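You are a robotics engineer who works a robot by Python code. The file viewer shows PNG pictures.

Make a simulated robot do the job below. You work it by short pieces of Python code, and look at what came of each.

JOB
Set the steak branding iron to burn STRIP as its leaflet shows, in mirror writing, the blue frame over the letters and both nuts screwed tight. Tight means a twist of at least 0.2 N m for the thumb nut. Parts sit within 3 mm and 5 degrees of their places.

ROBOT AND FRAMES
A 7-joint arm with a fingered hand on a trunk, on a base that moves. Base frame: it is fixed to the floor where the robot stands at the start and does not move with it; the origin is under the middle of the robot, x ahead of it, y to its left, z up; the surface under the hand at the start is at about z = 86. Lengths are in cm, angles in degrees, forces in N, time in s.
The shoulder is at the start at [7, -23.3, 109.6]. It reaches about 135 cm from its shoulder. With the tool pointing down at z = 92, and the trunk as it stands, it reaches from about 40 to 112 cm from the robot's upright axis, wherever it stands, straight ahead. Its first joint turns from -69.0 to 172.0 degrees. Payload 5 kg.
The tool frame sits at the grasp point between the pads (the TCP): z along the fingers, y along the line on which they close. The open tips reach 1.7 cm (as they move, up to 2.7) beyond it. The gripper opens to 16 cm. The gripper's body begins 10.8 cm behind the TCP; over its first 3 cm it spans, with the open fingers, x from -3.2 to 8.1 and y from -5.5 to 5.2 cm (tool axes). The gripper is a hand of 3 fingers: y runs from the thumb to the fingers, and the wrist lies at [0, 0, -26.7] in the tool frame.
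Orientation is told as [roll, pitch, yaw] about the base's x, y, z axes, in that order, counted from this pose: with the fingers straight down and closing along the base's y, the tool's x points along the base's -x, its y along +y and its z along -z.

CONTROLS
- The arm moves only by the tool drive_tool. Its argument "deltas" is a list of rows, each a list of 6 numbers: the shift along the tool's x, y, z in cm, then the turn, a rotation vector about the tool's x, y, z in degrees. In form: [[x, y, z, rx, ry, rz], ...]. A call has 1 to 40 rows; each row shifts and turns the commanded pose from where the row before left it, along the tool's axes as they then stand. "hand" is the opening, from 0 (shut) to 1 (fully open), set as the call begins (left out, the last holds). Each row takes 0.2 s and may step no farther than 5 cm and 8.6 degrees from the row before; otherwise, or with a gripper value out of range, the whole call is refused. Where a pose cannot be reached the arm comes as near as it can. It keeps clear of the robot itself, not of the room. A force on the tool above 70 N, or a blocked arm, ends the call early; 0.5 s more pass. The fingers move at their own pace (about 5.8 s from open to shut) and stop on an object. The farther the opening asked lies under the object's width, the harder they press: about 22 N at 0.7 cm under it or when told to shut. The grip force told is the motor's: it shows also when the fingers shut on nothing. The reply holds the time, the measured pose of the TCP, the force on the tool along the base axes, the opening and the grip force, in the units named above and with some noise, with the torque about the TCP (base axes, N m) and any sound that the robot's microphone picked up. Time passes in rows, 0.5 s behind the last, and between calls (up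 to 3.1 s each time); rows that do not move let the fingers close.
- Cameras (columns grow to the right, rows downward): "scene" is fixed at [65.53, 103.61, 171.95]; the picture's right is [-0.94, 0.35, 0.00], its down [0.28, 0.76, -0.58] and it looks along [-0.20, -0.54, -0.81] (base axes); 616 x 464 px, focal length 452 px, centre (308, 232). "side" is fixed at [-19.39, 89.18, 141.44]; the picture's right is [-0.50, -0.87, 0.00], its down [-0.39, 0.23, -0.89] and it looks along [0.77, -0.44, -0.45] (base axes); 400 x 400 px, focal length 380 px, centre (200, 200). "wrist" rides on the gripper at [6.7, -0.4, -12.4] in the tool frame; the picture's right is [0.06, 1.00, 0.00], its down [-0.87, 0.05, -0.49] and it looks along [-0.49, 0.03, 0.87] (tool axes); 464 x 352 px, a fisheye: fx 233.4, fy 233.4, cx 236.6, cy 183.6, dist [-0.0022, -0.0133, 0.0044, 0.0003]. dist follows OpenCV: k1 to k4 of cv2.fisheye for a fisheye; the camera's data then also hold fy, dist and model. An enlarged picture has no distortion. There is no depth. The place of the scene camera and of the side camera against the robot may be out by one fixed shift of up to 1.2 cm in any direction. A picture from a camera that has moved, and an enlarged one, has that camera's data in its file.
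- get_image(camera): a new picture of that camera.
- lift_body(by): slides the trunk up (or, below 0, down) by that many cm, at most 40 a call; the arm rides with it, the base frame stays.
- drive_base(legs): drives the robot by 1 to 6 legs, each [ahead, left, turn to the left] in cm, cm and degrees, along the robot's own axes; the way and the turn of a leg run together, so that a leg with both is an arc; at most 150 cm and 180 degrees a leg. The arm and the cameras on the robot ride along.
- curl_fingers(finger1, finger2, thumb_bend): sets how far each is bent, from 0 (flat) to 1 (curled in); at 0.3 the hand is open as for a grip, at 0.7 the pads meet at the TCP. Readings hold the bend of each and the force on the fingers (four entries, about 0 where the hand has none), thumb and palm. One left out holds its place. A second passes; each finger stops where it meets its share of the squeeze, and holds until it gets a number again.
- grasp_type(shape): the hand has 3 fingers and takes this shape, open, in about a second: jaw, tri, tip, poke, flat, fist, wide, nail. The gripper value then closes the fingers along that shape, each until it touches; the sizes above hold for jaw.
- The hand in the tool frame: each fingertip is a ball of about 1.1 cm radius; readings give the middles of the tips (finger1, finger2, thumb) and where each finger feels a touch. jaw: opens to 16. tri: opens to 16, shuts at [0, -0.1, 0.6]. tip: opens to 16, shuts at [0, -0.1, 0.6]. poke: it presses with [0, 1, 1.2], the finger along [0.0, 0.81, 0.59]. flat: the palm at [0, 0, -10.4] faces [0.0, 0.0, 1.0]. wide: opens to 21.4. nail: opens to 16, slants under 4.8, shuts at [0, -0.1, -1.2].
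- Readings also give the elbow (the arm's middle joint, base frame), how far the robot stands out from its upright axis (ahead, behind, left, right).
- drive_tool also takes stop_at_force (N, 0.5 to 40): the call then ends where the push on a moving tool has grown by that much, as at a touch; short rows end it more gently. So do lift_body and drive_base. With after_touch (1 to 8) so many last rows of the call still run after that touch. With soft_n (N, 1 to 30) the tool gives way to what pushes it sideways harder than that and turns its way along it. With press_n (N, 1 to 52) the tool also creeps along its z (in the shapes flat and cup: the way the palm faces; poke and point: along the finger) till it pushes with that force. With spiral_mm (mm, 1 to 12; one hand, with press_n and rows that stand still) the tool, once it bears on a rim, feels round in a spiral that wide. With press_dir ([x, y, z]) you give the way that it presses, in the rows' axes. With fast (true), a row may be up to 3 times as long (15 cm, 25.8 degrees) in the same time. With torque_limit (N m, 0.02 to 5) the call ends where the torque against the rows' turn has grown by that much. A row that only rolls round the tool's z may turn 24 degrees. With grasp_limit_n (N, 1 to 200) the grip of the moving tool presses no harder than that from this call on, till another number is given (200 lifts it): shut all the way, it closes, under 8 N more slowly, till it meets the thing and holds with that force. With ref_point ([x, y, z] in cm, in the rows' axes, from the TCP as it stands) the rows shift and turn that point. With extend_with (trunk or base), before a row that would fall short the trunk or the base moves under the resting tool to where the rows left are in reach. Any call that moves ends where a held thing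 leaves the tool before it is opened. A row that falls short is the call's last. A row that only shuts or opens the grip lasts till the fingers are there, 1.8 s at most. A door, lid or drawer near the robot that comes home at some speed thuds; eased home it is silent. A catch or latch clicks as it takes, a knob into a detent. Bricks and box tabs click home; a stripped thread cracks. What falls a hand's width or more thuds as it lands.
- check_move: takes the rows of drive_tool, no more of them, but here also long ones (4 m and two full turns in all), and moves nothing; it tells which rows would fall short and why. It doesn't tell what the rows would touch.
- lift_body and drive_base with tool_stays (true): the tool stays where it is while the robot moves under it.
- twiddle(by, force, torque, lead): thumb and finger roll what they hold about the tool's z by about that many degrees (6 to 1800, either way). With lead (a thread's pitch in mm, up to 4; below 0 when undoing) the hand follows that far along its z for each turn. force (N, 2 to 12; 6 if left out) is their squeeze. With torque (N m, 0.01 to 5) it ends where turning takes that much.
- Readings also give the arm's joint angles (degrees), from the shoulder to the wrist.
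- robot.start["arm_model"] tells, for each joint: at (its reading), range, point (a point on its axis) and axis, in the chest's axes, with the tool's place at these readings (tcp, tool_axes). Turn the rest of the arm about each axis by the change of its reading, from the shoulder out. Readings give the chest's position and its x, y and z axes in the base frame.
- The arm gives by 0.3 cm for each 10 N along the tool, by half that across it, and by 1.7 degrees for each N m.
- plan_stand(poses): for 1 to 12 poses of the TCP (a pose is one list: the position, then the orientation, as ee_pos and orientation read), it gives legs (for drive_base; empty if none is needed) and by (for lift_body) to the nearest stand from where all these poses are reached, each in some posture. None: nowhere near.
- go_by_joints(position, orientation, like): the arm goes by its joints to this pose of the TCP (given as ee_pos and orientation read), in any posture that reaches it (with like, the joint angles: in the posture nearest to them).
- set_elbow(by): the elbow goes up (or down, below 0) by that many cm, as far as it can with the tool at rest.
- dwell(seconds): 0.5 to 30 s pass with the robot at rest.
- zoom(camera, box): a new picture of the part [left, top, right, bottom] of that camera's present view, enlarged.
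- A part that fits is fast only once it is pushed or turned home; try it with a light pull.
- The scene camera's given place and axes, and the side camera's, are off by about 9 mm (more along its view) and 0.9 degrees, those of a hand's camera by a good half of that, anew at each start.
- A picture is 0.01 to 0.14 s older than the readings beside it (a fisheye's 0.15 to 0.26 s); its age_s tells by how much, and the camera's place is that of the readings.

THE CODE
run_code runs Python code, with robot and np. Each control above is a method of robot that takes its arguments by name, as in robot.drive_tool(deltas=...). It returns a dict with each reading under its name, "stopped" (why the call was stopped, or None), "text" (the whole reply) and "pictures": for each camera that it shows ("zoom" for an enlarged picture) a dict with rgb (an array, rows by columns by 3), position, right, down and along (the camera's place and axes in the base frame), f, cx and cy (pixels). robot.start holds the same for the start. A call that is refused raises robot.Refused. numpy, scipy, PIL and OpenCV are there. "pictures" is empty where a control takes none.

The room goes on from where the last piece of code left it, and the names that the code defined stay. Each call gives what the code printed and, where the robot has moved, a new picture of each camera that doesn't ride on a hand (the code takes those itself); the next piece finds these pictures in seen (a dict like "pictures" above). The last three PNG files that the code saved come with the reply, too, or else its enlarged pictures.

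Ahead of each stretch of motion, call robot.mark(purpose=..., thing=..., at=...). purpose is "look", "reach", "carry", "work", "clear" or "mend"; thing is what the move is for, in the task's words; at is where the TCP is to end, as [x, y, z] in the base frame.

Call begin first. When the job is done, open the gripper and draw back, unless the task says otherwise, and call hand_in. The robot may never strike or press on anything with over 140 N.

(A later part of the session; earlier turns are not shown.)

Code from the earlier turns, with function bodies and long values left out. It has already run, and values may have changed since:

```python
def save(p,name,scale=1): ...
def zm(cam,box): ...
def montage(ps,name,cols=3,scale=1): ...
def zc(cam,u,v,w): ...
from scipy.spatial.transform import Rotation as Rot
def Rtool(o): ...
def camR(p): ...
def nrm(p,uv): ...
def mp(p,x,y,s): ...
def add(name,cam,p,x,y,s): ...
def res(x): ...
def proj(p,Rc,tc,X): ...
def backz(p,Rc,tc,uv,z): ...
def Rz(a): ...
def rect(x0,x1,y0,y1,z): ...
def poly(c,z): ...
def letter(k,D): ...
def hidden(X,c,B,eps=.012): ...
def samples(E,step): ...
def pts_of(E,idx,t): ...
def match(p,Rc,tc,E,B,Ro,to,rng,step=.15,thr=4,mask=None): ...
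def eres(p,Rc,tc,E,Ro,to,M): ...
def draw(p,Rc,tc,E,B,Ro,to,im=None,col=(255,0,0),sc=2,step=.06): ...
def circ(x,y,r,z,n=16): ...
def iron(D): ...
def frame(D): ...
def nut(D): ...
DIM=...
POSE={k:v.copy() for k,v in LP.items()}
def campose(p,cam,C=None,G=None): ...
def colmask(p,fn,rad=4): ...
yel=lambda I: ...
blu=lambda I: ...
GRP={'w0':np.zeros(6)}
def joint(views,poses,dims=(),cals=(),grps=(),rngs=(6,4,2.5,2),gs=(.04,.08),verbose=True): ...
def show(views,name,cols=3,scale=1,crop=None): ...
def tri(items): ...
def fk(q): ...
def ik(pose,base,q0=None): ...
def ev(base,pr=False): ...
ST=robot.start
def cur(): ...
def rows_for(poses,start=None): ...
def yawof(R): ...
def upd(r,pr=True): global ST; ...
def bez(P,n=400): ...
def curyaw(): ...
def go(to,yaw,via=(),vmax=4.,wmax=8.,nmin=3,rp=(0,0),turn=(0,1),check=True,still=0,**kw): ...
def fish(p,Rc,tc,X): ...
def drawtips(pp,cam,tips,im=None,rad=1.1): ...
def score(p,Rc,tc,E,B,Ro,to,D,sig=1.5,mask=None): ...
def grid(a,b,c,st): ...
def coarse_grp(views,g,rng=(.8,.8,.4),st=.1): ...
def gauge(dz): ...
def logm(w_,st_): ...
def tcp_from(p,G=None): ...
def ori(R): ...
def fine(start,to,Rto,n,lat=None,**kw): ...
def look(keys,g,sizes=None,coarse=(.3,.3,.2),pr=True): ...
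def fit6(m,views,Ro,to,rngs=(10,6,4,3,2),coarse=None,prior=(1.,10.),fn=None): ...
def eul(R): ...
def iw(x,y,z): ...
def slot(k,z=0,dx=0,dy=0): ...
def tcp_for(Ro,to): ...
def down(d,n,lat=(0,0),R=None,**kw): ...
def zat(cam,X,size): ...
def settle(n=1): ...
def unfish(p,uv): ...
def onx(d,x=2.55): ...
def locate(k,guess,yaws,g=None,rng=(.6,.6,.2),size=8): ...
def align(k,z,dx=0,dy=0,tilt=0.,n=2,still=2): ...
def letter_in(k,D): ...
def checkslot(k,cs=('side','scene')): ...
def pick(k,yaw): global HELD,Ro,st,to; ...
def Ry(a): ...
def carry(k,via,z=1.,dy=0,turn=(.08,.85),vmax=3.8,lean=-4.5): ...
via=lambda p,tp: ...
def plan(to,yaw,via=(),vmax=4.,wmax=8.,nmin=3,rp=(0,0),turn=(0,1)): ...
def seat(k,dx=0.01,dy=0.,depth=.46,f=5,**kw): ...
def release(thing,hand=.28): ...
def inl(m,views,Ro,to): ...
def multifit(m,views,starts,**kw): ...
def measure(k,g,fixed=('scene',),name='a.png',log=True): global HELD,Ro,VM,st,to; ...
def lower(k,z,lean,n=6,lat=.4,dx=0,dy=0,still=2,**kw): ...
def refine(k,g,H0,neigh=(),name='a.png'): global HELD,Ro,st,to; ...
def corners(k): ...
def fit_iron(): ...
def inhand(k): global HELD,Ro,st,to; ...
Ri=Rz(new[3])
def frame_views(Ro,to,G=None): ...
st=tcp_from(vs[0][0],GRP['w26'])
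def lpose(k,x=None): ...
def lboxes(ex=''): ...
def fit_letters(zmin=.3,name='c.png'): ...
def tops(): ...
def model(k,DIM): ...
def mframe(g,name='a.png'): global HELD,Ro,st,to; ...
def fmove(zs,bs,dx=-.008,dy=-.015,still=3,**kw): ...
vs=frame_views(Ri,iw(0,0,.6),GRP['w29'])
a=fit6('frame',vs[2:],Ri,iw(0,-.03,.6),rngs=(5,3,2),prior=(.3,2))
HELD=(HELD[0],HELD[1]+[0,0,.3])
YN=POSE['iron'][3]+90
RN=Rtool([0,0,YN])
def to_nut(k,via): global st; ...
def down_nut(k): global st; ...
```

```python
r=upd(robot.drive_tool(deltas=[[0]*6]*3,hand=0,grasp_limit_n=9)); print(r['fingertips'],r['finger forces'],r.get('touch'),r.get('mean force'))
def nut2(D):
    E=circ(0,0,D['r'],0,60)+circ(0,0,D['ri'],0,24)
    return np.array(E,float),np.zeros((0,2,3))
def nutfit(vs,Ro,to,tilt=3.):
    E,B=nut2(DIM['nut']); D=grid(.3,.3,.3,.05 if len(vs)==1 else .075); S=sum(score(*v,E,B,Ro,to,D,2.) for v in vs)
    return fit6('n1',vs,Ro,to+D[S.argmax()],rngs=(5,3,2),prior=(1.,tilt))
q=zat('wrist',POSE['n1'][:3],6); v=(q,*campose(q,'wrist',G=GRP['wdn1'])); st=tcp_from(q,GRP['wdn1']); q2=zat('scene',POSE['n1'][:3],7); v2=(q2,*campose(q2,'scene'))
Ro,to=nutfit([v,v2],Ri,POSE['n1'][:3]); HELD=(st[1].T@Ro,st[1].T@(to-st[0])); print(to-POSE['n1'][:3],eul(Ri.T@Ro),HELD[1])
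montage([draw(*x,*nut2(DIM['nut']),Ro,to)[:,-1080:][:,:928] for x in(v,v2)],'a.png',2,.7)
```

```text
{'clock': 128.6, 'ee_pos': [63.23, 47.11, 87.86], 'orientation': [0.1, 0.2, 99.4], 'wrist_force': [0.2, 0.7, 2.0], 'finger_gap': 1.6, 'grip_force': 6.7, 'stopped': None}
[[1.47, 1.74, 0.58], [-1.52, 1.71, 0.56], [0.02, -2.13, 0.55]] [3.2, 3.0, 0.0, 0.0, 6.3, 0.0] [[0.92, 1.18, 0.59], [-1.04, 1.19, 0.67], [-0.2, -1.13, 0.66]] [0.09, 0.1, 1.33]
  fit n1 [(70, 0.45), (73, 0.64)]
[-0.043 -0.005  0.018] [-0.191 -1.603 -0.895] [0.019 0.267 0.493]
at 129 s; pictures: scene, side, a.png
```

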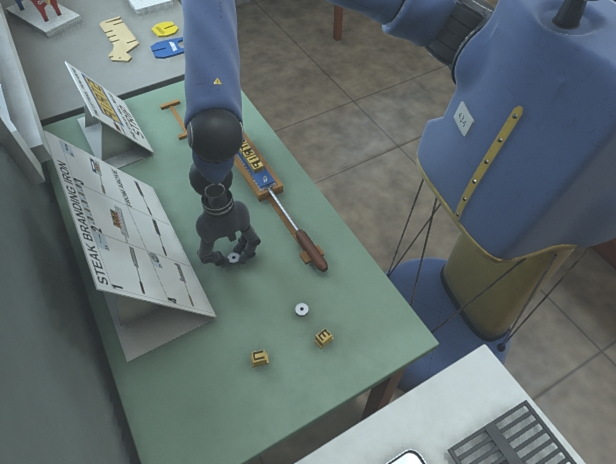

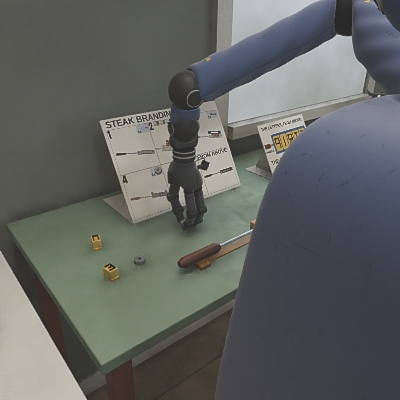

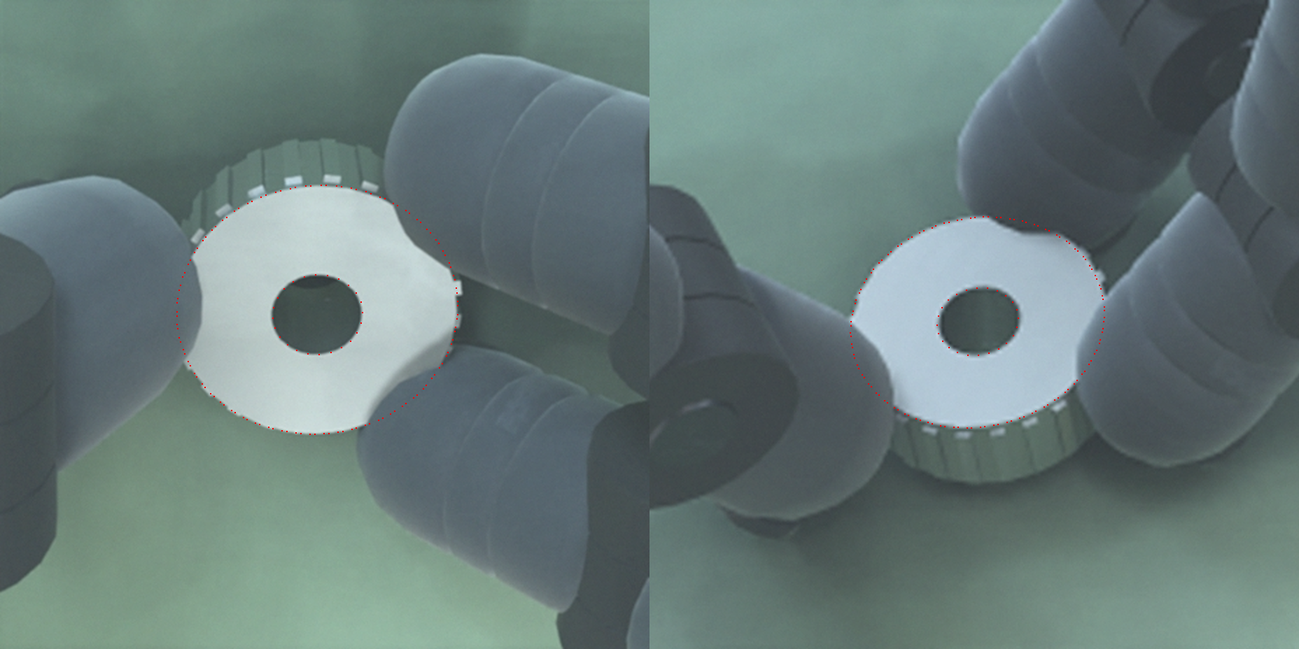

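```python
HELD=(RN.T@Ri,np.array([.02,.26,.53]))
def stud(s,z): return iw(0,s*DIM['iron']['sy'],z)
def carry_nut(s,via):
    tp,Rt=tcp_for(Ri,stud(s,4.3)); o=ori(Rt)
    robot.mark(purpose='carry',thing='thumb nut',at=(tp-[0,0,1.2]).tolist())
    r=go(tp,o[2],via=via(cur()[0],tp),rp=o[:2],vmax=3,still=3); print(r['fingertips'],r['finger forces'],r.get('touch'),r.get('mean force'),r['joint angles'])
def mnut(s,g,name='a.png',tilt=2.):
    global st,Ro,to,HELD,vs
    GRP[g]=np.zeros(6); V=[('iron','tops','wrist',zat('wrist',iw(0,s*2.5,2.2),9),g)]; logm(V[0][3],ST)
    coarse_grp(V,g,(.3,.3,.3)); joint(V,[],[],[],[g],rngs=(5,3,2,1.5),gs=(.15,.1))
    st=tcp_from(V[0][3],GRP[g]); Ro,to=st[1]@HELD[0],st[0]+st[1]@HELD[1]
    q=zat('wrist',to-[0,0,.7],7); q2=zat('scene',to-[0,0,.9],7); vs=[(q,*campose(q,'wrist',G=GRP[g])),(q2,*campose(q2,'scene'))]
    Ro,to=nutfit(vs,Ro,to,tilt); HELD=(st[1].T@Ro,st[1].T@(to-st[0]))
    print('top',Ri.T@(to-stud(s,0)),'bottom',Ri.T@(to-Ro[:,2]*1.31-stud(s,0)),eul(Ri.T@Ro),'held',HELD[1])
    Es=np.array(circ(0,s*DIM['iron']['sy'],.286,2.04))
    montage([draw(*x,Es,[],Ri,iw(0,0,0),draw(*x,*nut2(DIM['nut']),Ro,to),(0,255,0))[:,-1080:][:,:928] for x in vs],name,2,.8)
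carry_nut(1,lambda p,tp:[p+[0,0,6],p+[0,0,10],tp+[1,2,5],tp+[0,0,3]])
mnut(1,'w31')
```

```text
{'clock': 132.2, 'ee_pos': [49.98, 29.25, 94.17], 'orientation': [0.1, 0.2, 99.4], 'wrist_force': [-0.5, 0.7, -0.3], 'finger_gap': 1.63, 'grip_force': 6.4, 'stopped': None}
[[1.47, 1.74, 0.58], [-1.52, 1.71, 0.56], [0.02, -2.13, 0.55]] [3.2, 3.0, 0.1, 0.0, 6.1, 0.0] [[0.97, 1.24, 0.6], [-0.9, 1.19, 0.62], [-0.2, -1.07, 0.55]] [-0.13, 0.48, -0.34] [128.0, 45.3, -122.5, 134.8, -69.6, 15.4, -14.8]
[('iron', 'wrist', 362, 0.31)]
w31 [-0.172 -0.054  0.129 -0.002  0.022  0.049]
  fit n1 [(71, 0.42), (74, 0.67)]
top [-0.042 -0.047  4.24 ] bottom [-0.008 -0.048  2.931] [-0.064 -1.46   0.309] held [-0.031  0.241  0.609]
at 132 s; pictures: scene, side, a.png
```

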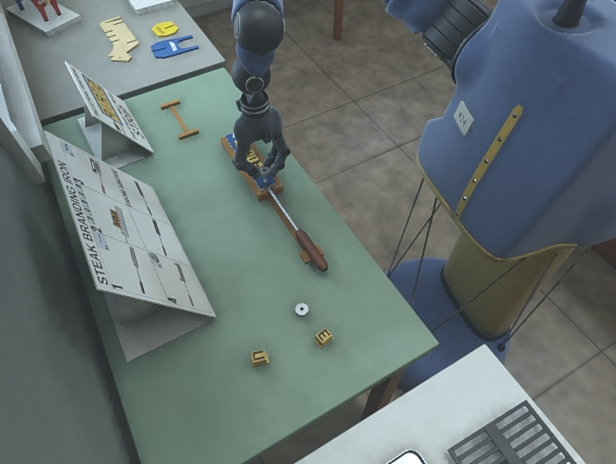

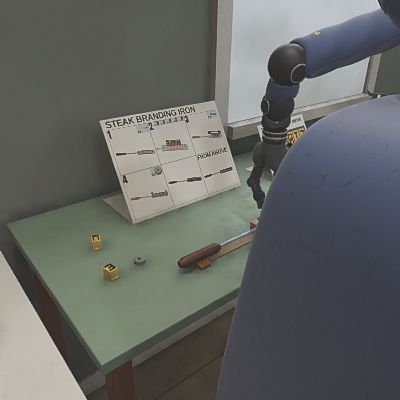

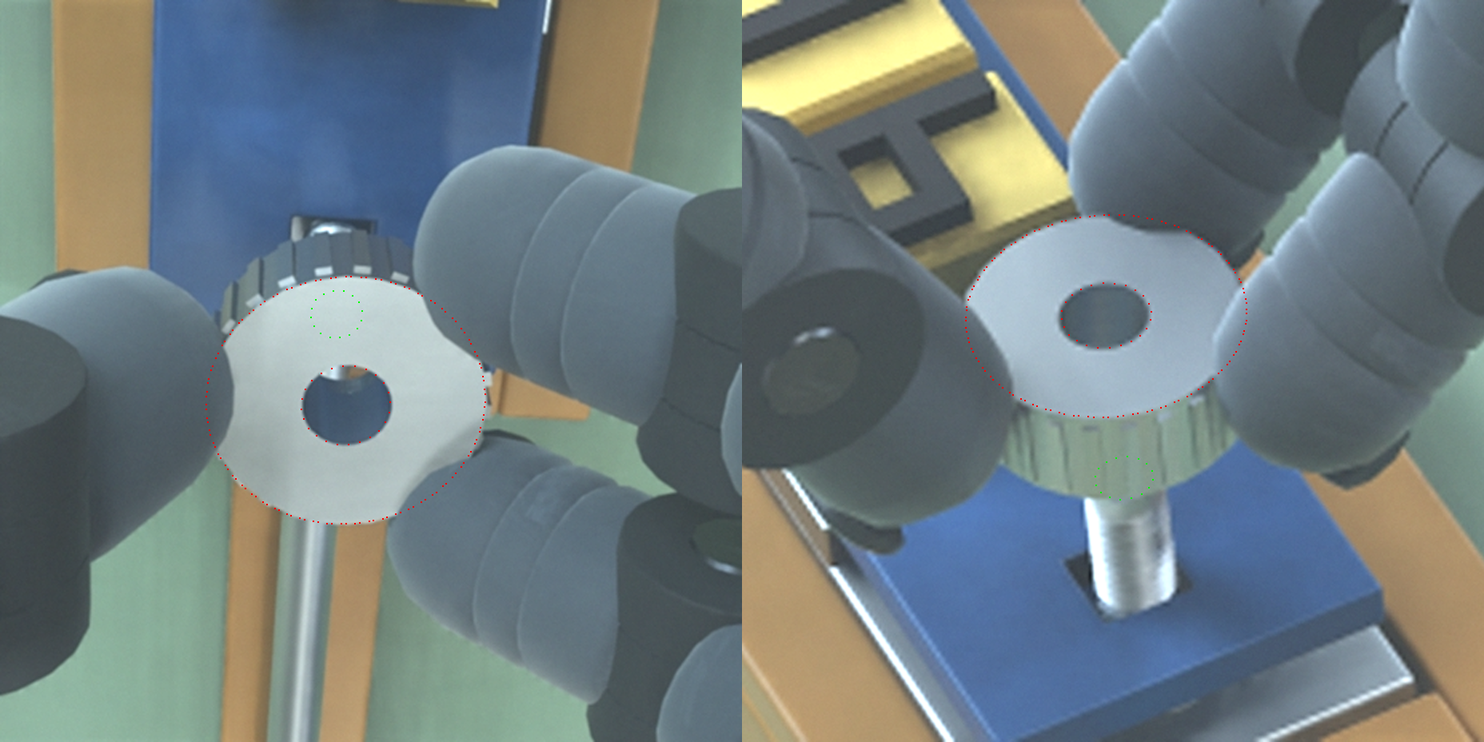

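```python
def nut_down(s,zb=1.3,f=3):
    b=Ri.T@(to-Ro[:,2]*1.31-stud(s,0)); R=st[1]; n=int(np.ceil((b[2]-zb)/.16)); dz=(b[2]-zb)/n
    rows=[[*(R.T@Ri@[-b[0]/2,-b[1]/2,-dz]),0,0,0]]*2+[[*(R.T@[0,0,-dz]),0,0,0]]*(n-2)
    r=upd(robot.drive_tool(deltas=rows,stop_at_force=f)); print(r['fingertips'],r['finger forces'],r.get('touch'),r.get('sound'))
nut_down(1); mnut(1,'w32')
```

```text
{'clock': 134.7, 'ee_pos': [49.95, 29.33, 92.39], 'orientation': [0.2, 0.3, 99.4], 'wrist_force': [-0.8, -0.7, 0.1], 'finger_gap': 1.63, 'grip_force': 6.3, 'stopped': None}
[[1.47, 1.74, 0.58], [-1.52, 1.71, 0.56], [-0.02, -2.03, 0.52]] [3.8, 2.9, 0.0, 0.1, 5.9, 0.0] [[0.9, 1.27, 0.58], [-0.93, 1.29, 0.61], [-0.25, -1.11, 0.5]] None
[('iron', 'wrist', 340, 0.3)]
w32 [-0.161  0.079  0.196  0.01   0.019  0.036]
  fit n1 [(50, 1.0), (79, 0.33)]
top [0.016 0.068 2.709] bottom [0.034 0.055 1.399] [-0.56  -0.808 -0.042] held [-0.053  0.207  0.649]
at 135 s; pictures: scene, side, a.png
```

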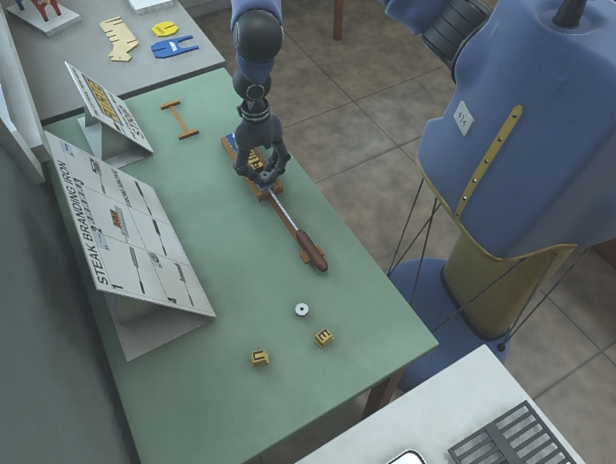

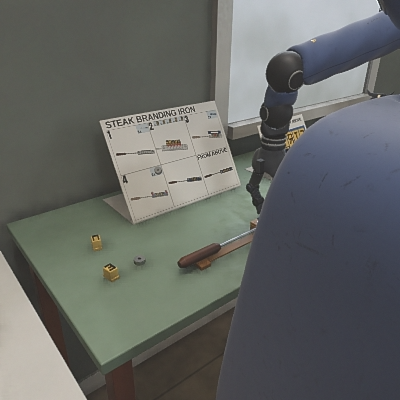

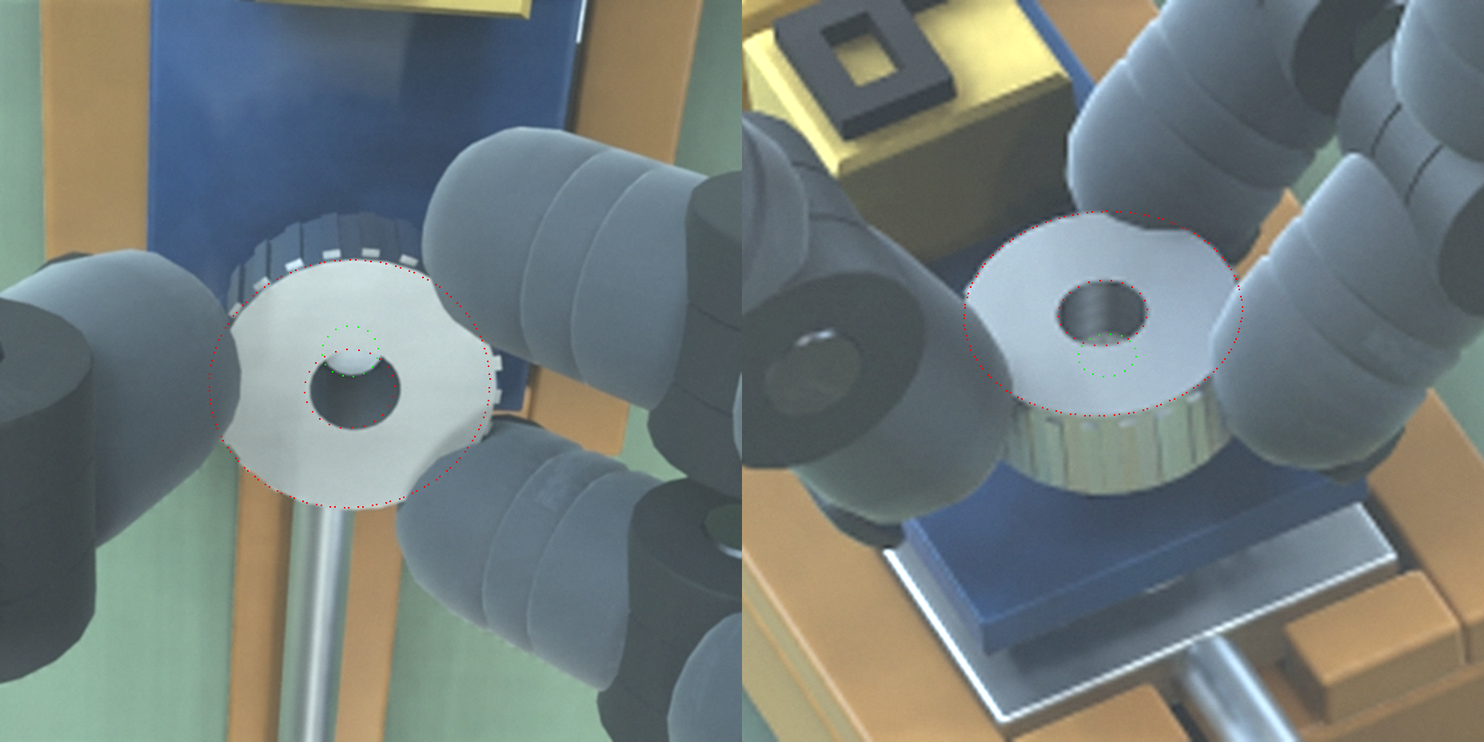

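```python
R=st[1]; r=upd(robot.drive_tool(deltas=[[*(R.T@[0,0,-.1]),0,0,0]]*7+[[0]*6]*2,stop_at_force=3)); print(r['text'])
settle(1); mnut(1,'w33')
```

```text
{'clock': 136.0, 'ee_pos': [49.97, 29.22, 92.27], 'orientation': [0.2, 0.2, 99.4], 'wrist_force': [-1.1, -1.5, 1.2], 'finger_gap': 1.71, 'grip_force': 7.2, 'stopped': "stopped in row 4: the force on the tool changed by as much as was asked; the commanded pose now lies on the row's line, as far along as the tool got"}
clock: 136.0
ee_pos: [49.97, 29.22, 92.27]
orientation: [0.2, 0.2, 99.4]
wrist_force: [-1.1, -1.5, 1.2]
wrist_torque: [-0.03, 0.03, 0.01]
finger_gap: 1.71
grip_force: 7.2
shape: tip
bend: [0.66, 0.66, 0.65]
finger forces: [5.0, 3.7, 0.1, 0.1, 6.5, 0.0]
fingertips: [[1.47, 1.74, 0.58], [-1.52, 1.71, 0.56], [-0.01, -1.98, 0.38]]
touch: [[0.98, 1.2, 0.61], [-0.84, 1.21, 0.58], [-0.2, -1.09, 0.39]]
joint angles: [126.1, 45.2, -122.9, 134.8, -69.1, 13.4, -14.8]
elbow: [36.06, -8.32, 142.67]
joints allow a turn about the tool's z of: [180.0, -150.0]
trunk travel left (down, up): [-58.6, 35.4]
robot x, y, heading: [-5.56, 52.64, -0.2]
stands out: [63.0, 28.0, 28.0, 71.1]
chest position: [-4.84, 52.12, 119.5]
chest axes: [[1.0, -0.0039, -0.0035], [0.0039, 1.0, 0.0043], [0.0035, -0.0043, 1.0]]
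stopped in row 4: the force on the tool changed by as much as was asked; the commanded pose now lies on the row's line, as far along as the tool got
{'clock': 136.7, 'ee_pos': [49.98, 29.22, 92.28], 'orientation': [0.2, 0.3, 99.4], 'wrist_force': [-0.4, -1.5, 1.6], 'finger_gap': 1.69, 'grip_force': 6.4, 'stopped': None}
[('iron', 'wrist', 341, 0.29)]
w33 [-0.144 -0.08   0.116 -0.005  0.016  0.039]
  fit n1 [(72, 0.3), (78, 0.26)]
top [-0.013 -0.019  2.522] bottom [-0.008 -0.017  1.212] [ 0.077 -0.181  0.217] held [-0.008  0.282  0.562]
at 137 s; pictures: scene, side, a.png
```

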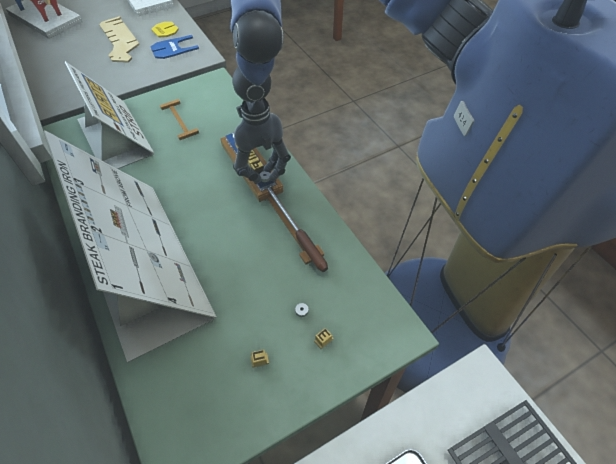

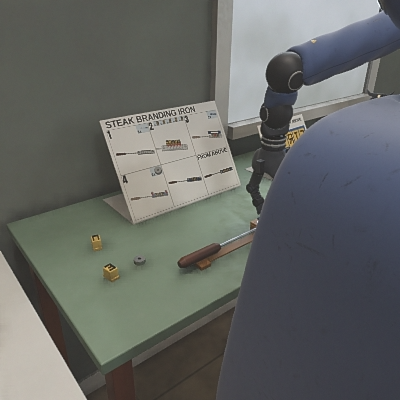

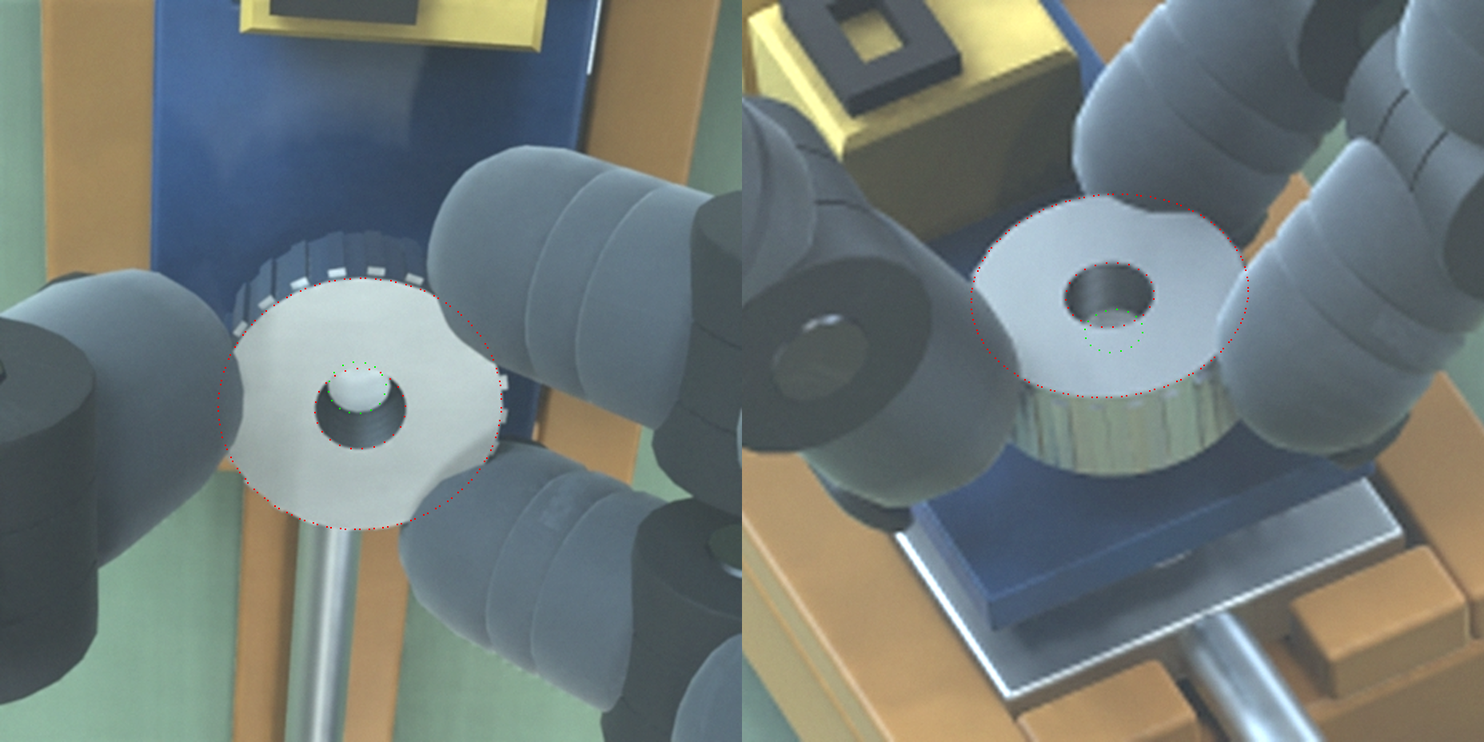

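```python
robot.mark(purpose='work',thing='thumb nut at the handle end',at=(cur()[0]-[0,0,.6]).tolist())
r=upd(robot.twiddle(by=40,force=6,lead=1.25)); print(r['text'])
mnut(1,'w34')
```

```text
{'clock': 140.9, 'ee_pos': [49.94, 29.22, 92.27], 'orientation': [0.0, 0.0, 59.1], 'wrist_force': [0.2, 0.2, -0.5], 'finger_gap': 2.47, 'grip_force': 0.0, 'stopped': None}
clock: 140.9
ee_pos: [49.94, 29.22, 92.27]
orientation: [0.0, 0.0, 59.1]
wrist_force: [0.2, 0.2, -0.5]
mean force: [-1.02, -1.25, 0.67]
wrist_torque: [0.0, 0.0, 0.0]
finger_gap: 2.47
grip_force: 0.0
shape: tip
bend: [0.64, 0.64, 0.64]
finger forces: [0.0, 0.1, 0.1, 0.1, 0.1, 0.0]
fingertips: [[1.46, 2.34, 0.54], [-1.51, 2.3, 0.59], [-0.04, -2.52, 0.4]]
joint angles: [116.3, 48.9, -109.7, 134.7, -78.6, 12.2, 24.7]
elbow: [37.83, -10.65, 135.83]
trunk travel left (down, up): [-58.6, 35.4]
robot x, y, heading: [-5.56, 52.64, -0.2]
stands out: [62.7, 28.0, 28.0, 72.9]
chest position: [-4.82, 52.12, 119.48]
chest axes: [[1.0, -0.0038, -0.0037], [0.0039, 1.0, 0.0043], [0.0037, -0.0043, 1.0]]
fingers rolled: 40.0
strokes: 1
[('iron', 'wrist', 436, 0.26)]
w34 [-0.004 -0.1    0.079 -0.031 -0.005  0.081]
  fit n1 [(96, 0.31), (99, 0.27)]
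top [-0.012 -0.03   2.496] bottom [-0.012 -0.032  1.186] [ -0.084  -0.054 -39.151] held [0.099 0.307 0.468]
at 141 s; pictures: scene, side, a.png
```

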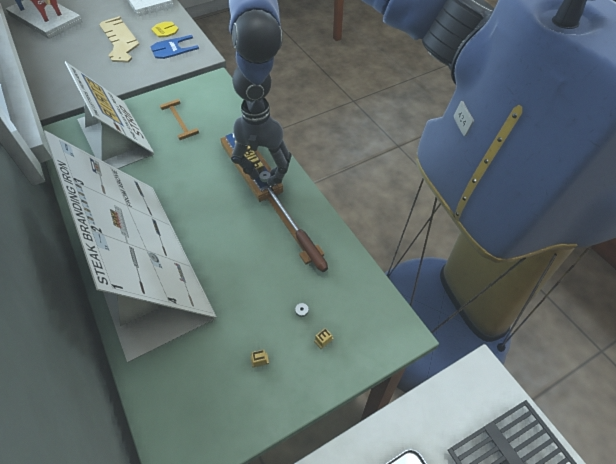

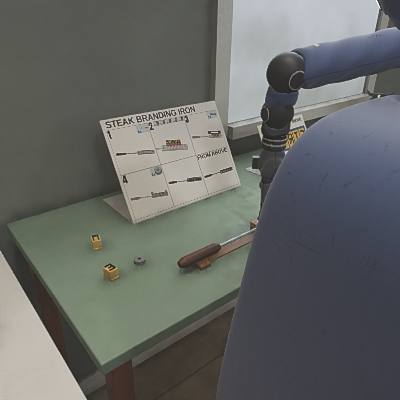

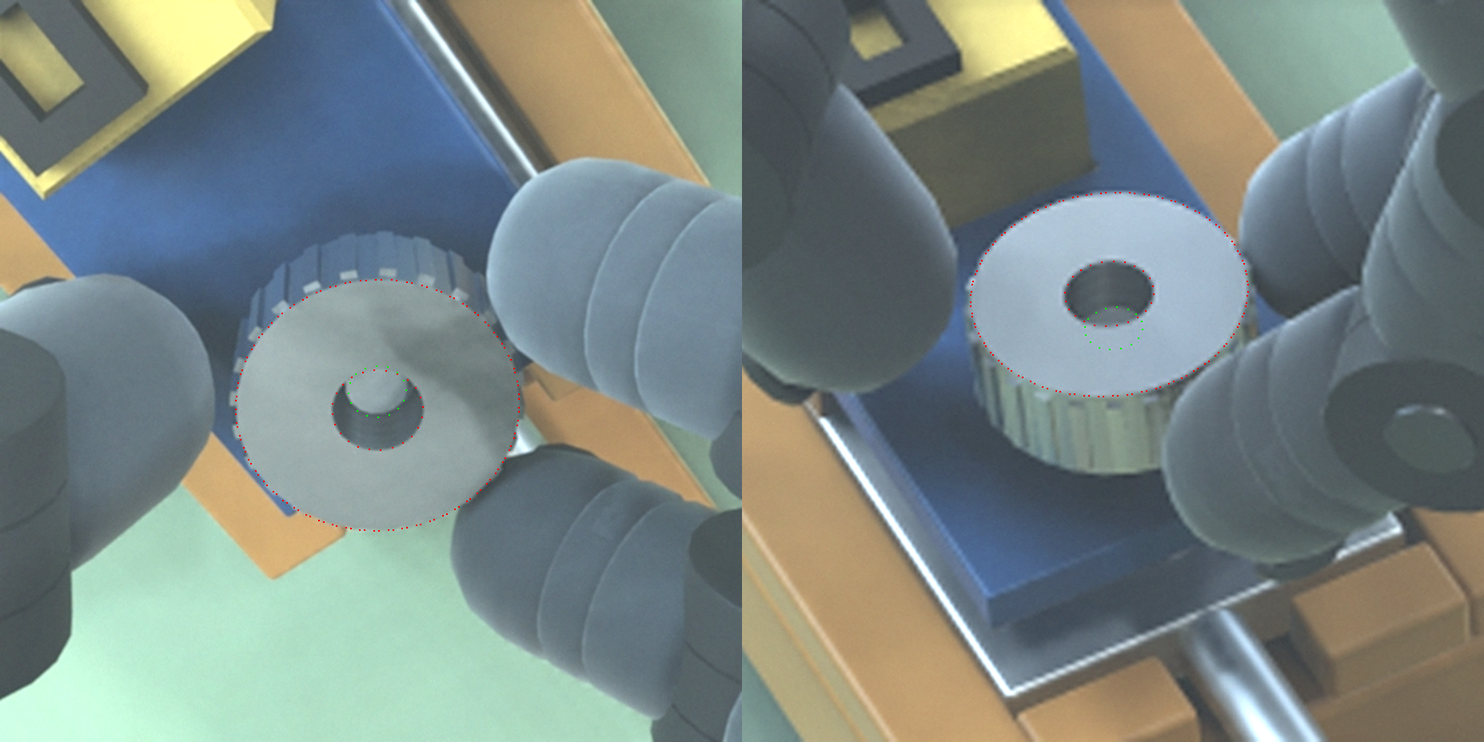

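```python
NC=np.array([0.,.26,0.])
def pose_at(s,yaw,z): R=Rtool([0,0,yaw]); return stud(s,z)+Ri@SOFF-R@NC,R
SOFF=np.array([-.012,-.025,0])
def swing(s,yaw,z,hand=None,pre=0):
    p,R=st; y0=yawof(R); y0+=360*round((100-y0)/360); n=int(np.ceil(abs(yaw-y0)/8.3)); c0=p+R@NC; c1=stud(s,z)+Ri@SOFF; o0=ori(R); P=[]
    for a in np.arange(1,n+1)/n:
        b=min(1,2*a); Q=Rtool([o0[0]*(1-b),o0[1]*(1-b),y0+(yaw-y0)*a]); P.append((c0+(c1-c0)*b-Q@NC,Q))
    kw={} if hand is None else dict(hand=hand)
    return upd(robot.drive_tool(deltas=[[0]*6]*pre+rows_for(P,st),**kw))
def brief(r): print(r['clock'],r['ee_pos'],r['orientation'],'F',r['wrist_force'],'T',r['wrist_torque'],'gap',r['finger_gap'],[r['finger forces'][i] for i in(0,1,4)],r['stopped'] or '',r.get('sound') or '')
def stroke(ang,n=4,grip=9,tl=.1):
    r=upd(robot.drive_tool(deltas=[[0]*6]+[[0,0,0,0,0,ang/n]]*n,hand=0,grasp_limit_n=grip,ref_point=NC.tolist(),torque_limit=tl),False); brief(r); return r
def back(ang,n=3):
    r=upd(robot.drive_tool(deltas=[[0]*6]+[[0,0,0,0,0,-ang/n]]*n,hand=2.6/16,ref_point=NC.tolist()),False); brief(r); return r
swing(1,117,2.7); brief(ST)
for i in range(3):
    r=stroke(curyaw()-52.5)
    if r['stopped'] or i==2: break
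    r=back(117-curyaw())
    if r['stopped']: break
print(ST['joint angles']); settle(1)
HELD=(HELD[0],np.array([0,.26,.25])); mnut(1,'w35',tilt=.5)
```

```text
{'clock': 142.8, 'ee_pos': [49.78, 29.43, 91.88], 'orientation': [0.2, -0.1, 117.0], 'wrist_force': [0.1, 0.0, -0.7], 'finger_gap': 2.52, 'grip_force': 0.1, 'stopped': None}
142.8 [49.78, 29.43, 91.88] [0.2, -0.1, 117.0] F [0.1, 0.0, -0.7] T [0.02, 0.03, -0.01] gap 2.52 [0.1, 0.1, 0.0]  
144.9 [49.87, 29.16, 91.93] [0.2, -0.1, 52.2] F [3.6, 0.2, 1.1] T [0.03, -0.04, 0.03] gap 1.51 [3.7, 4.2, 8.9]  
146.8 [49.83, 29.39, 92.08] [0.2, -0.3, 117.6] F [0.0, 0.1, -0.1] T [0.0, -0.02, 0.0] gap 2.58 [0.0, 0.1, 0.0]  
148.9 [49.91, 29.2, 92.02] [-0.1, -0.2, 51.9] F [3.9, 2.4, -0.8] T [0.02, -0.01, 0.03] gap 1.62 [4.3, 4.8, 9.5]  
151.3 [49.9, 29.42, 92.0] [-0.1, 0.1, 117.5] F [0.4, 0.1, 0.4] T [0.02, 0.0, 0.02] gap 2.5 [0.0, 0.2, 0.0]  
153.6 [49.85, 29.23, 91.94] [0.2, -0.1, 52.3] F [0.0, 1.4, -0.8] T [-0.03, -0.01, 0.01] gap 1.58 [5.9, 3.8, 7.5]  
[121.0, 47.7, -116.4, 134.9, -73.7, 12.4, 31.7]
{'clock': 154.1, 'ee_pos': [49.86, 29.21, 91.94], 'orientation': [0.2, -0.1, 52.2], 'wrist_force': [0.4, 1.9, 0.2], 'finger_gap': 1.58, 'grip_force': 9.0, 'stopped': None}
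[('iron', 'wrist', 441, 0.27)]
w35 [-0.061  0.025  0.088 -0.023 -0.003  0.066]
  fit n1 [(83, 0.32), (84, 0.26)]
top [-0.016 -0.037  2.422] bottom [-0.015 -0.04   1.112] [ -0.051  -0.118 -46.115] held [0.07  0.244 0.259]
at 154 s; pictures: scene, side, a.png
```

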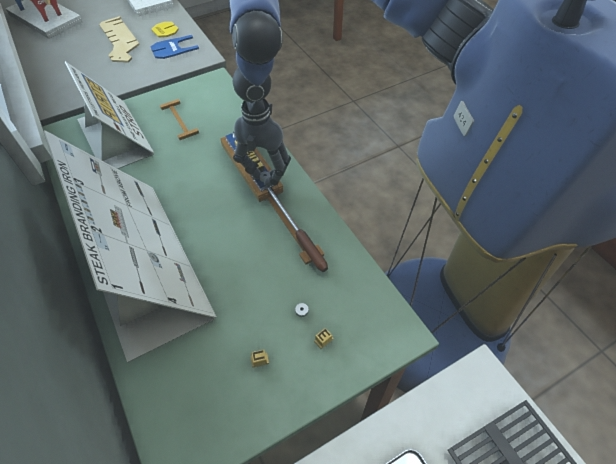

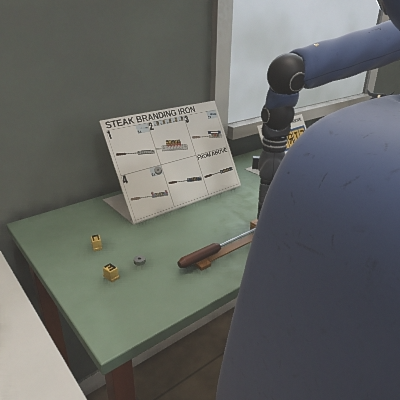

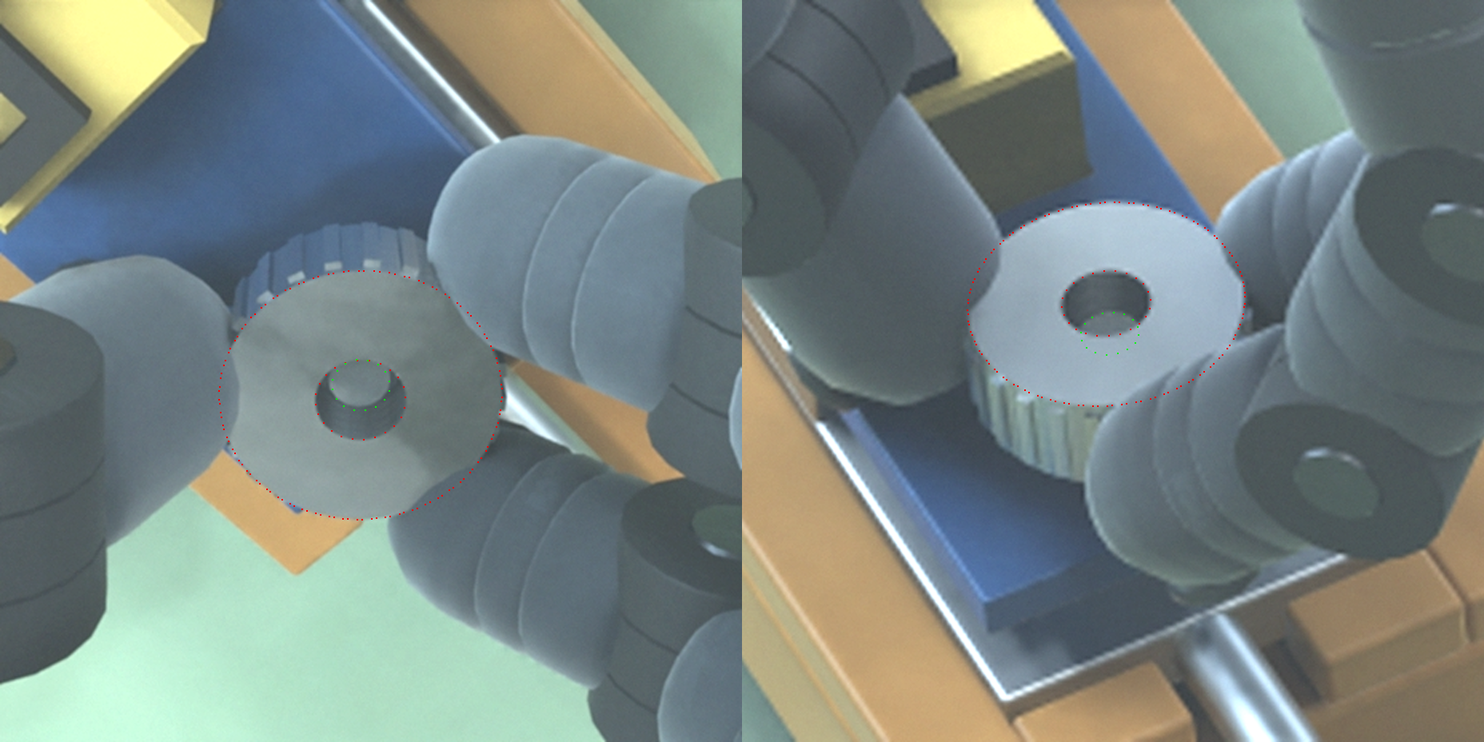

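```python
def cerr(s,z): p,R=cur(); return p+R@NC-(stud(s,z)+Ri@SOFF)
ERR=[]
def back(ang,s,z,n=3):
    ERR.append(cerr(s,z)); e=np.mean(ERR[-4:],0); rows=[[0]*6]; a0=0
    if len(ERR)>=4 and (np.hypot(*e[:2])>.11 or abs(e[2])>.09):
        a0=8.; rows.append([*(cur()[1].T@-e),0,0,-a0]); ERR.clear(); print('  recentre',-e)
    r=upd(robot.drive_tool(deltas=rows+[[0,0,0,0,0,-(ang-a0)/n]]*n,hand=2.4/16,ref_point=NC.tolist()),False); ERR.append(cerr(s,z))
    if r['stopped'] or max(r['finger forces'])>1: brief(r); return False
    return True
def rundown(s,N,hi,lo,z):
    for i in range(N):
        if not back(hi-curyaw(),s,z): return 'back'
        if i==0: montage([zat(c,stud(s,2)-s*1.5*Ri[:,1],9) for c in('scene','wrist')],'b.png',2,1.3)
        r=stroke(curyaw()-lo,n=3)
        if r['stopped']: return 'stop'
        if np.linalg.norm(r['wrist_force'])>10: return 'force'
print(rundown(1,10,117,52.5,2.66)); print(ST['joint angles'])
HELD=(HELD[0],np.array([0,.26,.45])); mnut(1,'w36',tilt=.5)
```

```text
157.9 [49.89, 29.18, 91.95] [0.1, -0.2, 51.9] F [1.9, 1.9, 0.3] T [0.0, 0.05, -0.01] gap 1.44 [5.0, 4.5, 9.4]  
161.7 [49.97, 29.14, 91.92] [0.0, -0.2, 52.0] F [3.4, -0.6, 0.1] T [-0.01, 0.02, 0.05] gap 1.38 [3.6, 4.7, 10.1]  
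165.7 [49.95, 29.18, 91.86] [0.1, -0.2, 52.1] F [2.9, -0.1, 0.4] T [-0.01, -0.03, 0.0] gap 1.42 [4.5, 3.7, 9.5]  
  recentre [-0.135 -0.014  0.036]
169.6 [49.88, 29.22, 91.96] [-0.2, -0.2, 52.1] F [3.6, 2.0, 0.7] T [0.04, -0.06, 0.05] gap 1.6 [3.2, 4.8, 8.3]  
173.9 [49.93, 29.2, 91.88] [-0.1, -0.2, 51.9] F [3.6, 1.4, -0.4] T [0.0, 0.02, 0.02] gap 1.46 [3.6, 4.4, 9.5]  
177.8 [49.84, 29.28, 91.96] [0.1, -0.2, 52.0] F [3.7, 4.9, 0.1] T [-0.01, -0.02, -0.01] gap 1.54 [4.1, 5.0, 8.3]  
182.2 [49.94, 29.34, 92.01] [0.1, -0.3, 52.3] F [4.0, 3.7, -0.1] T [0.0, -0.03, 0.01] gap 1.64 [3.8, 4.5, 7.8]  
  recentre [-0.01  -0.141 -0.072]
186.9 [49.7, 29.2, 91.82] [0.0, -0.3, 52.1] F [-3.2, 3.1, 0.2] T [0.02, 0.05, 0.03] gap 1.84 [4.5, 5.1, 4.3]  
189.6 [49.72, 29.36, 92.01] [0.2, 0.0, 117.4] F [0.6, 1.6, 0.9] T [0.0, -0.02, 0.0] gap 2.14 [0.1, 0.5, 1.6]  
back
[123.8, 46.3, -120.4, 135.1, -70.8, 12.6, -32.9]
[('iron', 'wrist', 372, 0.32)]
w36 [-0.104  0.098  0.047  0.001  0.006 -0.07 ]
  fit n1 [(86, 0.36), (85, 0.58)]
top [-0.08  -0.044  2.313] bottom [-0.067 -0.041  1.003] [-0.081 -0.574 19.058] held [0.134 0.193 0.449]
at 190 s; pictures: scene, side, b.png, a.png
```

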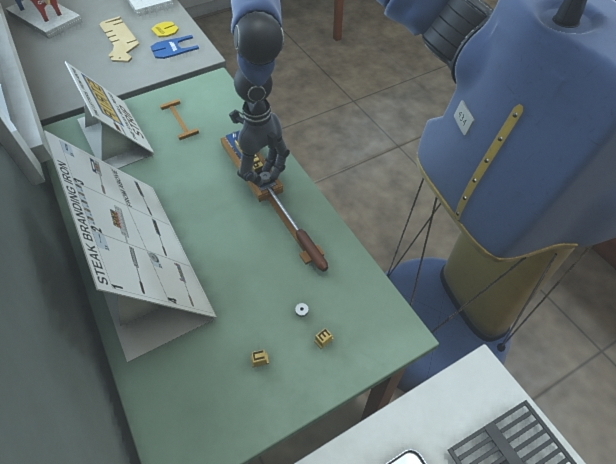

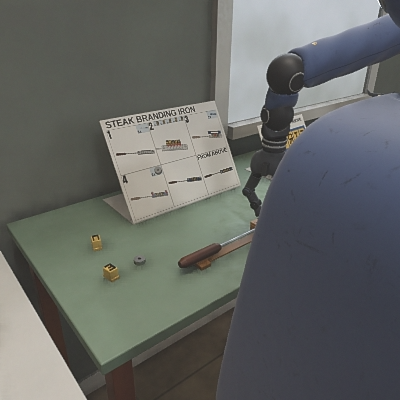

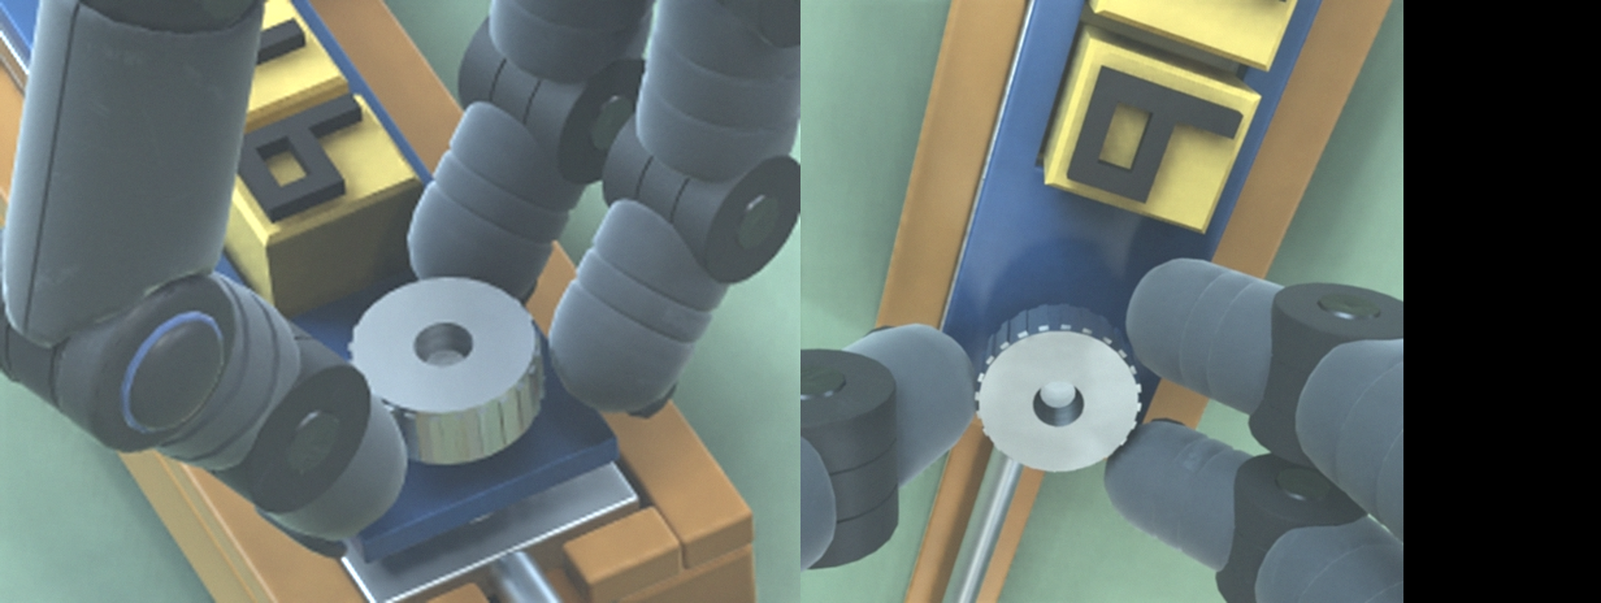

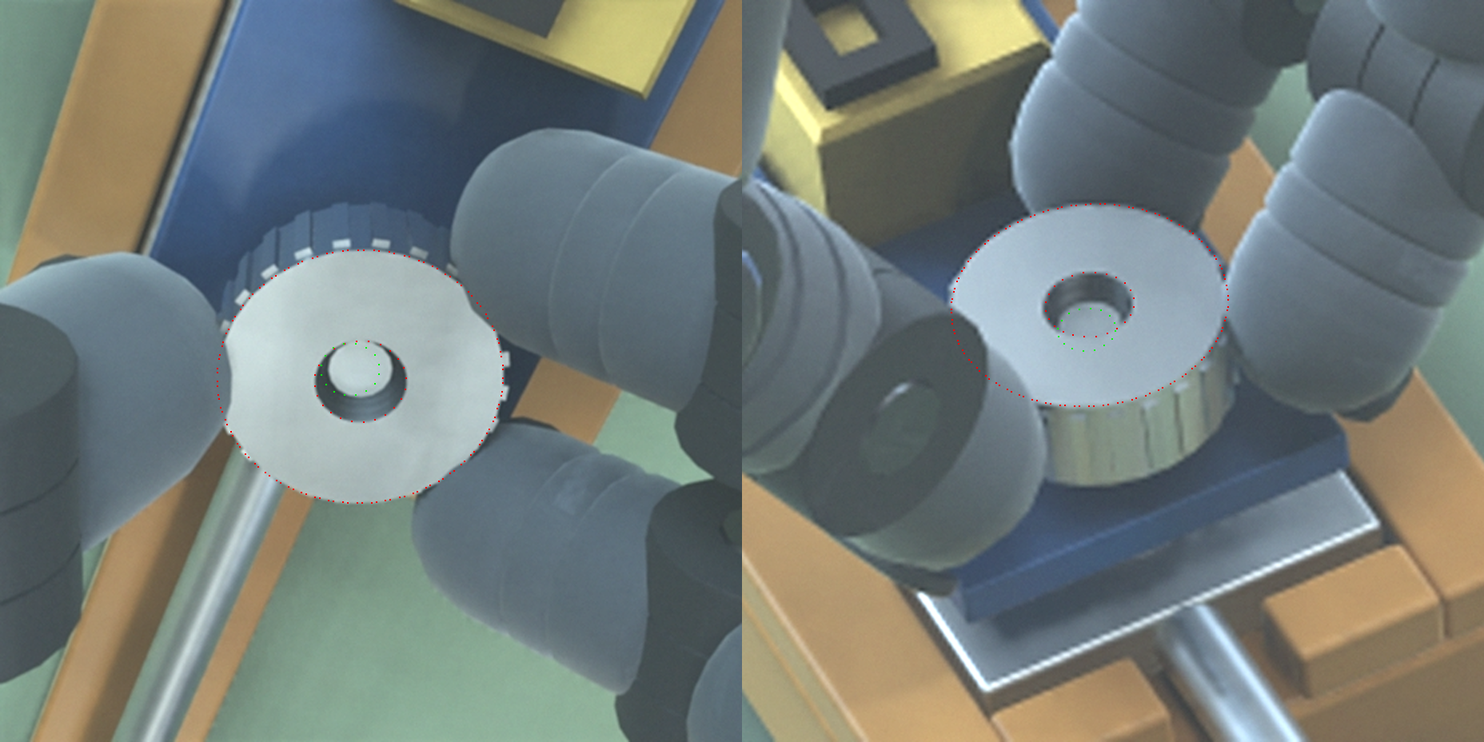

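```python
SOFF=np.array([-.03,-.03,0]); NC=np.array([0.03,.25,0.]); ERR.clear()
def back(ang,s,z,n=3):
    ERR.append(cerr(s,z)); e=np.mean(ERR[-4:],0); rows=[[0]*6]; a0=0
    if len(ERR)>=4 and (np.hypot(*e[:2])>.13 or abs(e[2])>.09):
        a0=8.; rows.append([*(cur()[1].T@(-.7*e)),0,0,-a0]); ERR.clear(); print('  recentre',-.7*e)
    n=int(np.ceil((ang-a0)/23.9))
    r=upd(robot.drive_tool(deltas=rows+[[0,0,0,0,0,-(ang-a0)/n]]*n,hand=3.1/16,ref_point=NC.tolist()),False); ERR.append(cerr(s,z))
    if r['stopped'] or max(r['finger forces'])>1: brief(r); return False
    return True
def rundown(s,N,hi,lo,z,first=True):
    for i in range(N):
        if i or first:
            if not back(hi-curyaw(),s,z): return 'back'
        if i==1: montage([zat(c,stud(s,2)-s*1.5*Ri[:,1],9) for c in('scene','wrist')],'b.png',2,1.3); print('  open',ST['finger_gap'],ST['orientation'])
        a=curyaw()-lo; r=stroke(a,n=4)
        if r['stopped']: return 'stop'
        if np.linalg.norm(r['wrist_force'])>10: return 'force'
print(rundown(1,7,120.5,51,2.66,first=False)); print(ST['joint angles']); settle(1)
HELD=(HELD[0],np.array([0,.26,.5])); mnut(1,'w37',tilt=.5)
```

```text
191.5 [49.73, 29.04, 91.9] [0.1, 0.2, 50.9] F [-0.7, 2.5, -0.7] T [0.0, 0.03, 0.04] gap 1.77 [4.3, 3.8, 5.6]  
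  open 2.95 [0.1, -0.2, 120.7]
195.9 [49.86, 29.13, 91.96] [0.3, -0.3, 50.6] F [-0.4, 5.7, 0.0] T [0.07, 0.0, 0.0] gap 1.53 [5.2, 5.6, 6.9]  
201.0 [49.89, 29.12, 91.92] [0.3, -0.3, 50.5] F [-1.5, 3.3, 0.1] T [-0.01, 0.04, 0.04] gap 1.68 [4.2, 5.7, 6.3]  
205.8 [49.8, 29.04, 91.98] [0.1, 0.0, 50.9] F [-3.8, 2.4, 0.1] T [0.06, 0.05, 0.03] gap 1.79 [5.4, 5.2, 4.0]  
211.0 [49.81, 29.09, 91.9] [0.2, -0.1, 50.8] F [0.0, 3.7, 0.2] T [0.07, -0.01, 0.01] gap 1.68 [3.8, 4.5, 6.6]  
  recentre [ 0.036  0.089 -0.005]
215.6 [49.8, 29.15, 92.01] [-0.1, 0.0, 50.1] F [3.6, 0.1, 0.3] T [0.04, 0.0, 0.03] gap 1.59 [3.5, 3.8, 9.3]  
220.1 [49.77, 29.16, 91.89] [0.1, 0.0, 50.9] F [4.0, -0.6, -0.7] T [0.02, -0.07, 0.03] gap 1.58 [3.6, 4.1, 11.0]  
None
[121.8, 47.2, -117.9, 134.9, -72.7, 12.1, 33.2]
{'clock': 220.4, 'ee_pos': [49.77, 29.17, 91.89], 'orientation': [0.0, -0.1, 50.9], 'wrist_force': [3.1, -1.4, 0.0], 'finger_gap': 1.58, 'grip_force': 8.9, 'stopped': None}
[('iron', 'wrist', 440, 0.26)]
w37 [ 0.005  0.019 -0.028 -0.029 -0.003  0.074]
  fit n1 [(78, 0.41), (70, 0.62)]
top [-0.042 -0.037  2.164] bottom [-0.032 -0.044  0.854] [  0.122  -0.551 -47.428] held [0.112 0.264 0.493]
at 220 s; pictures: scene, side, b.png, a.png
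```

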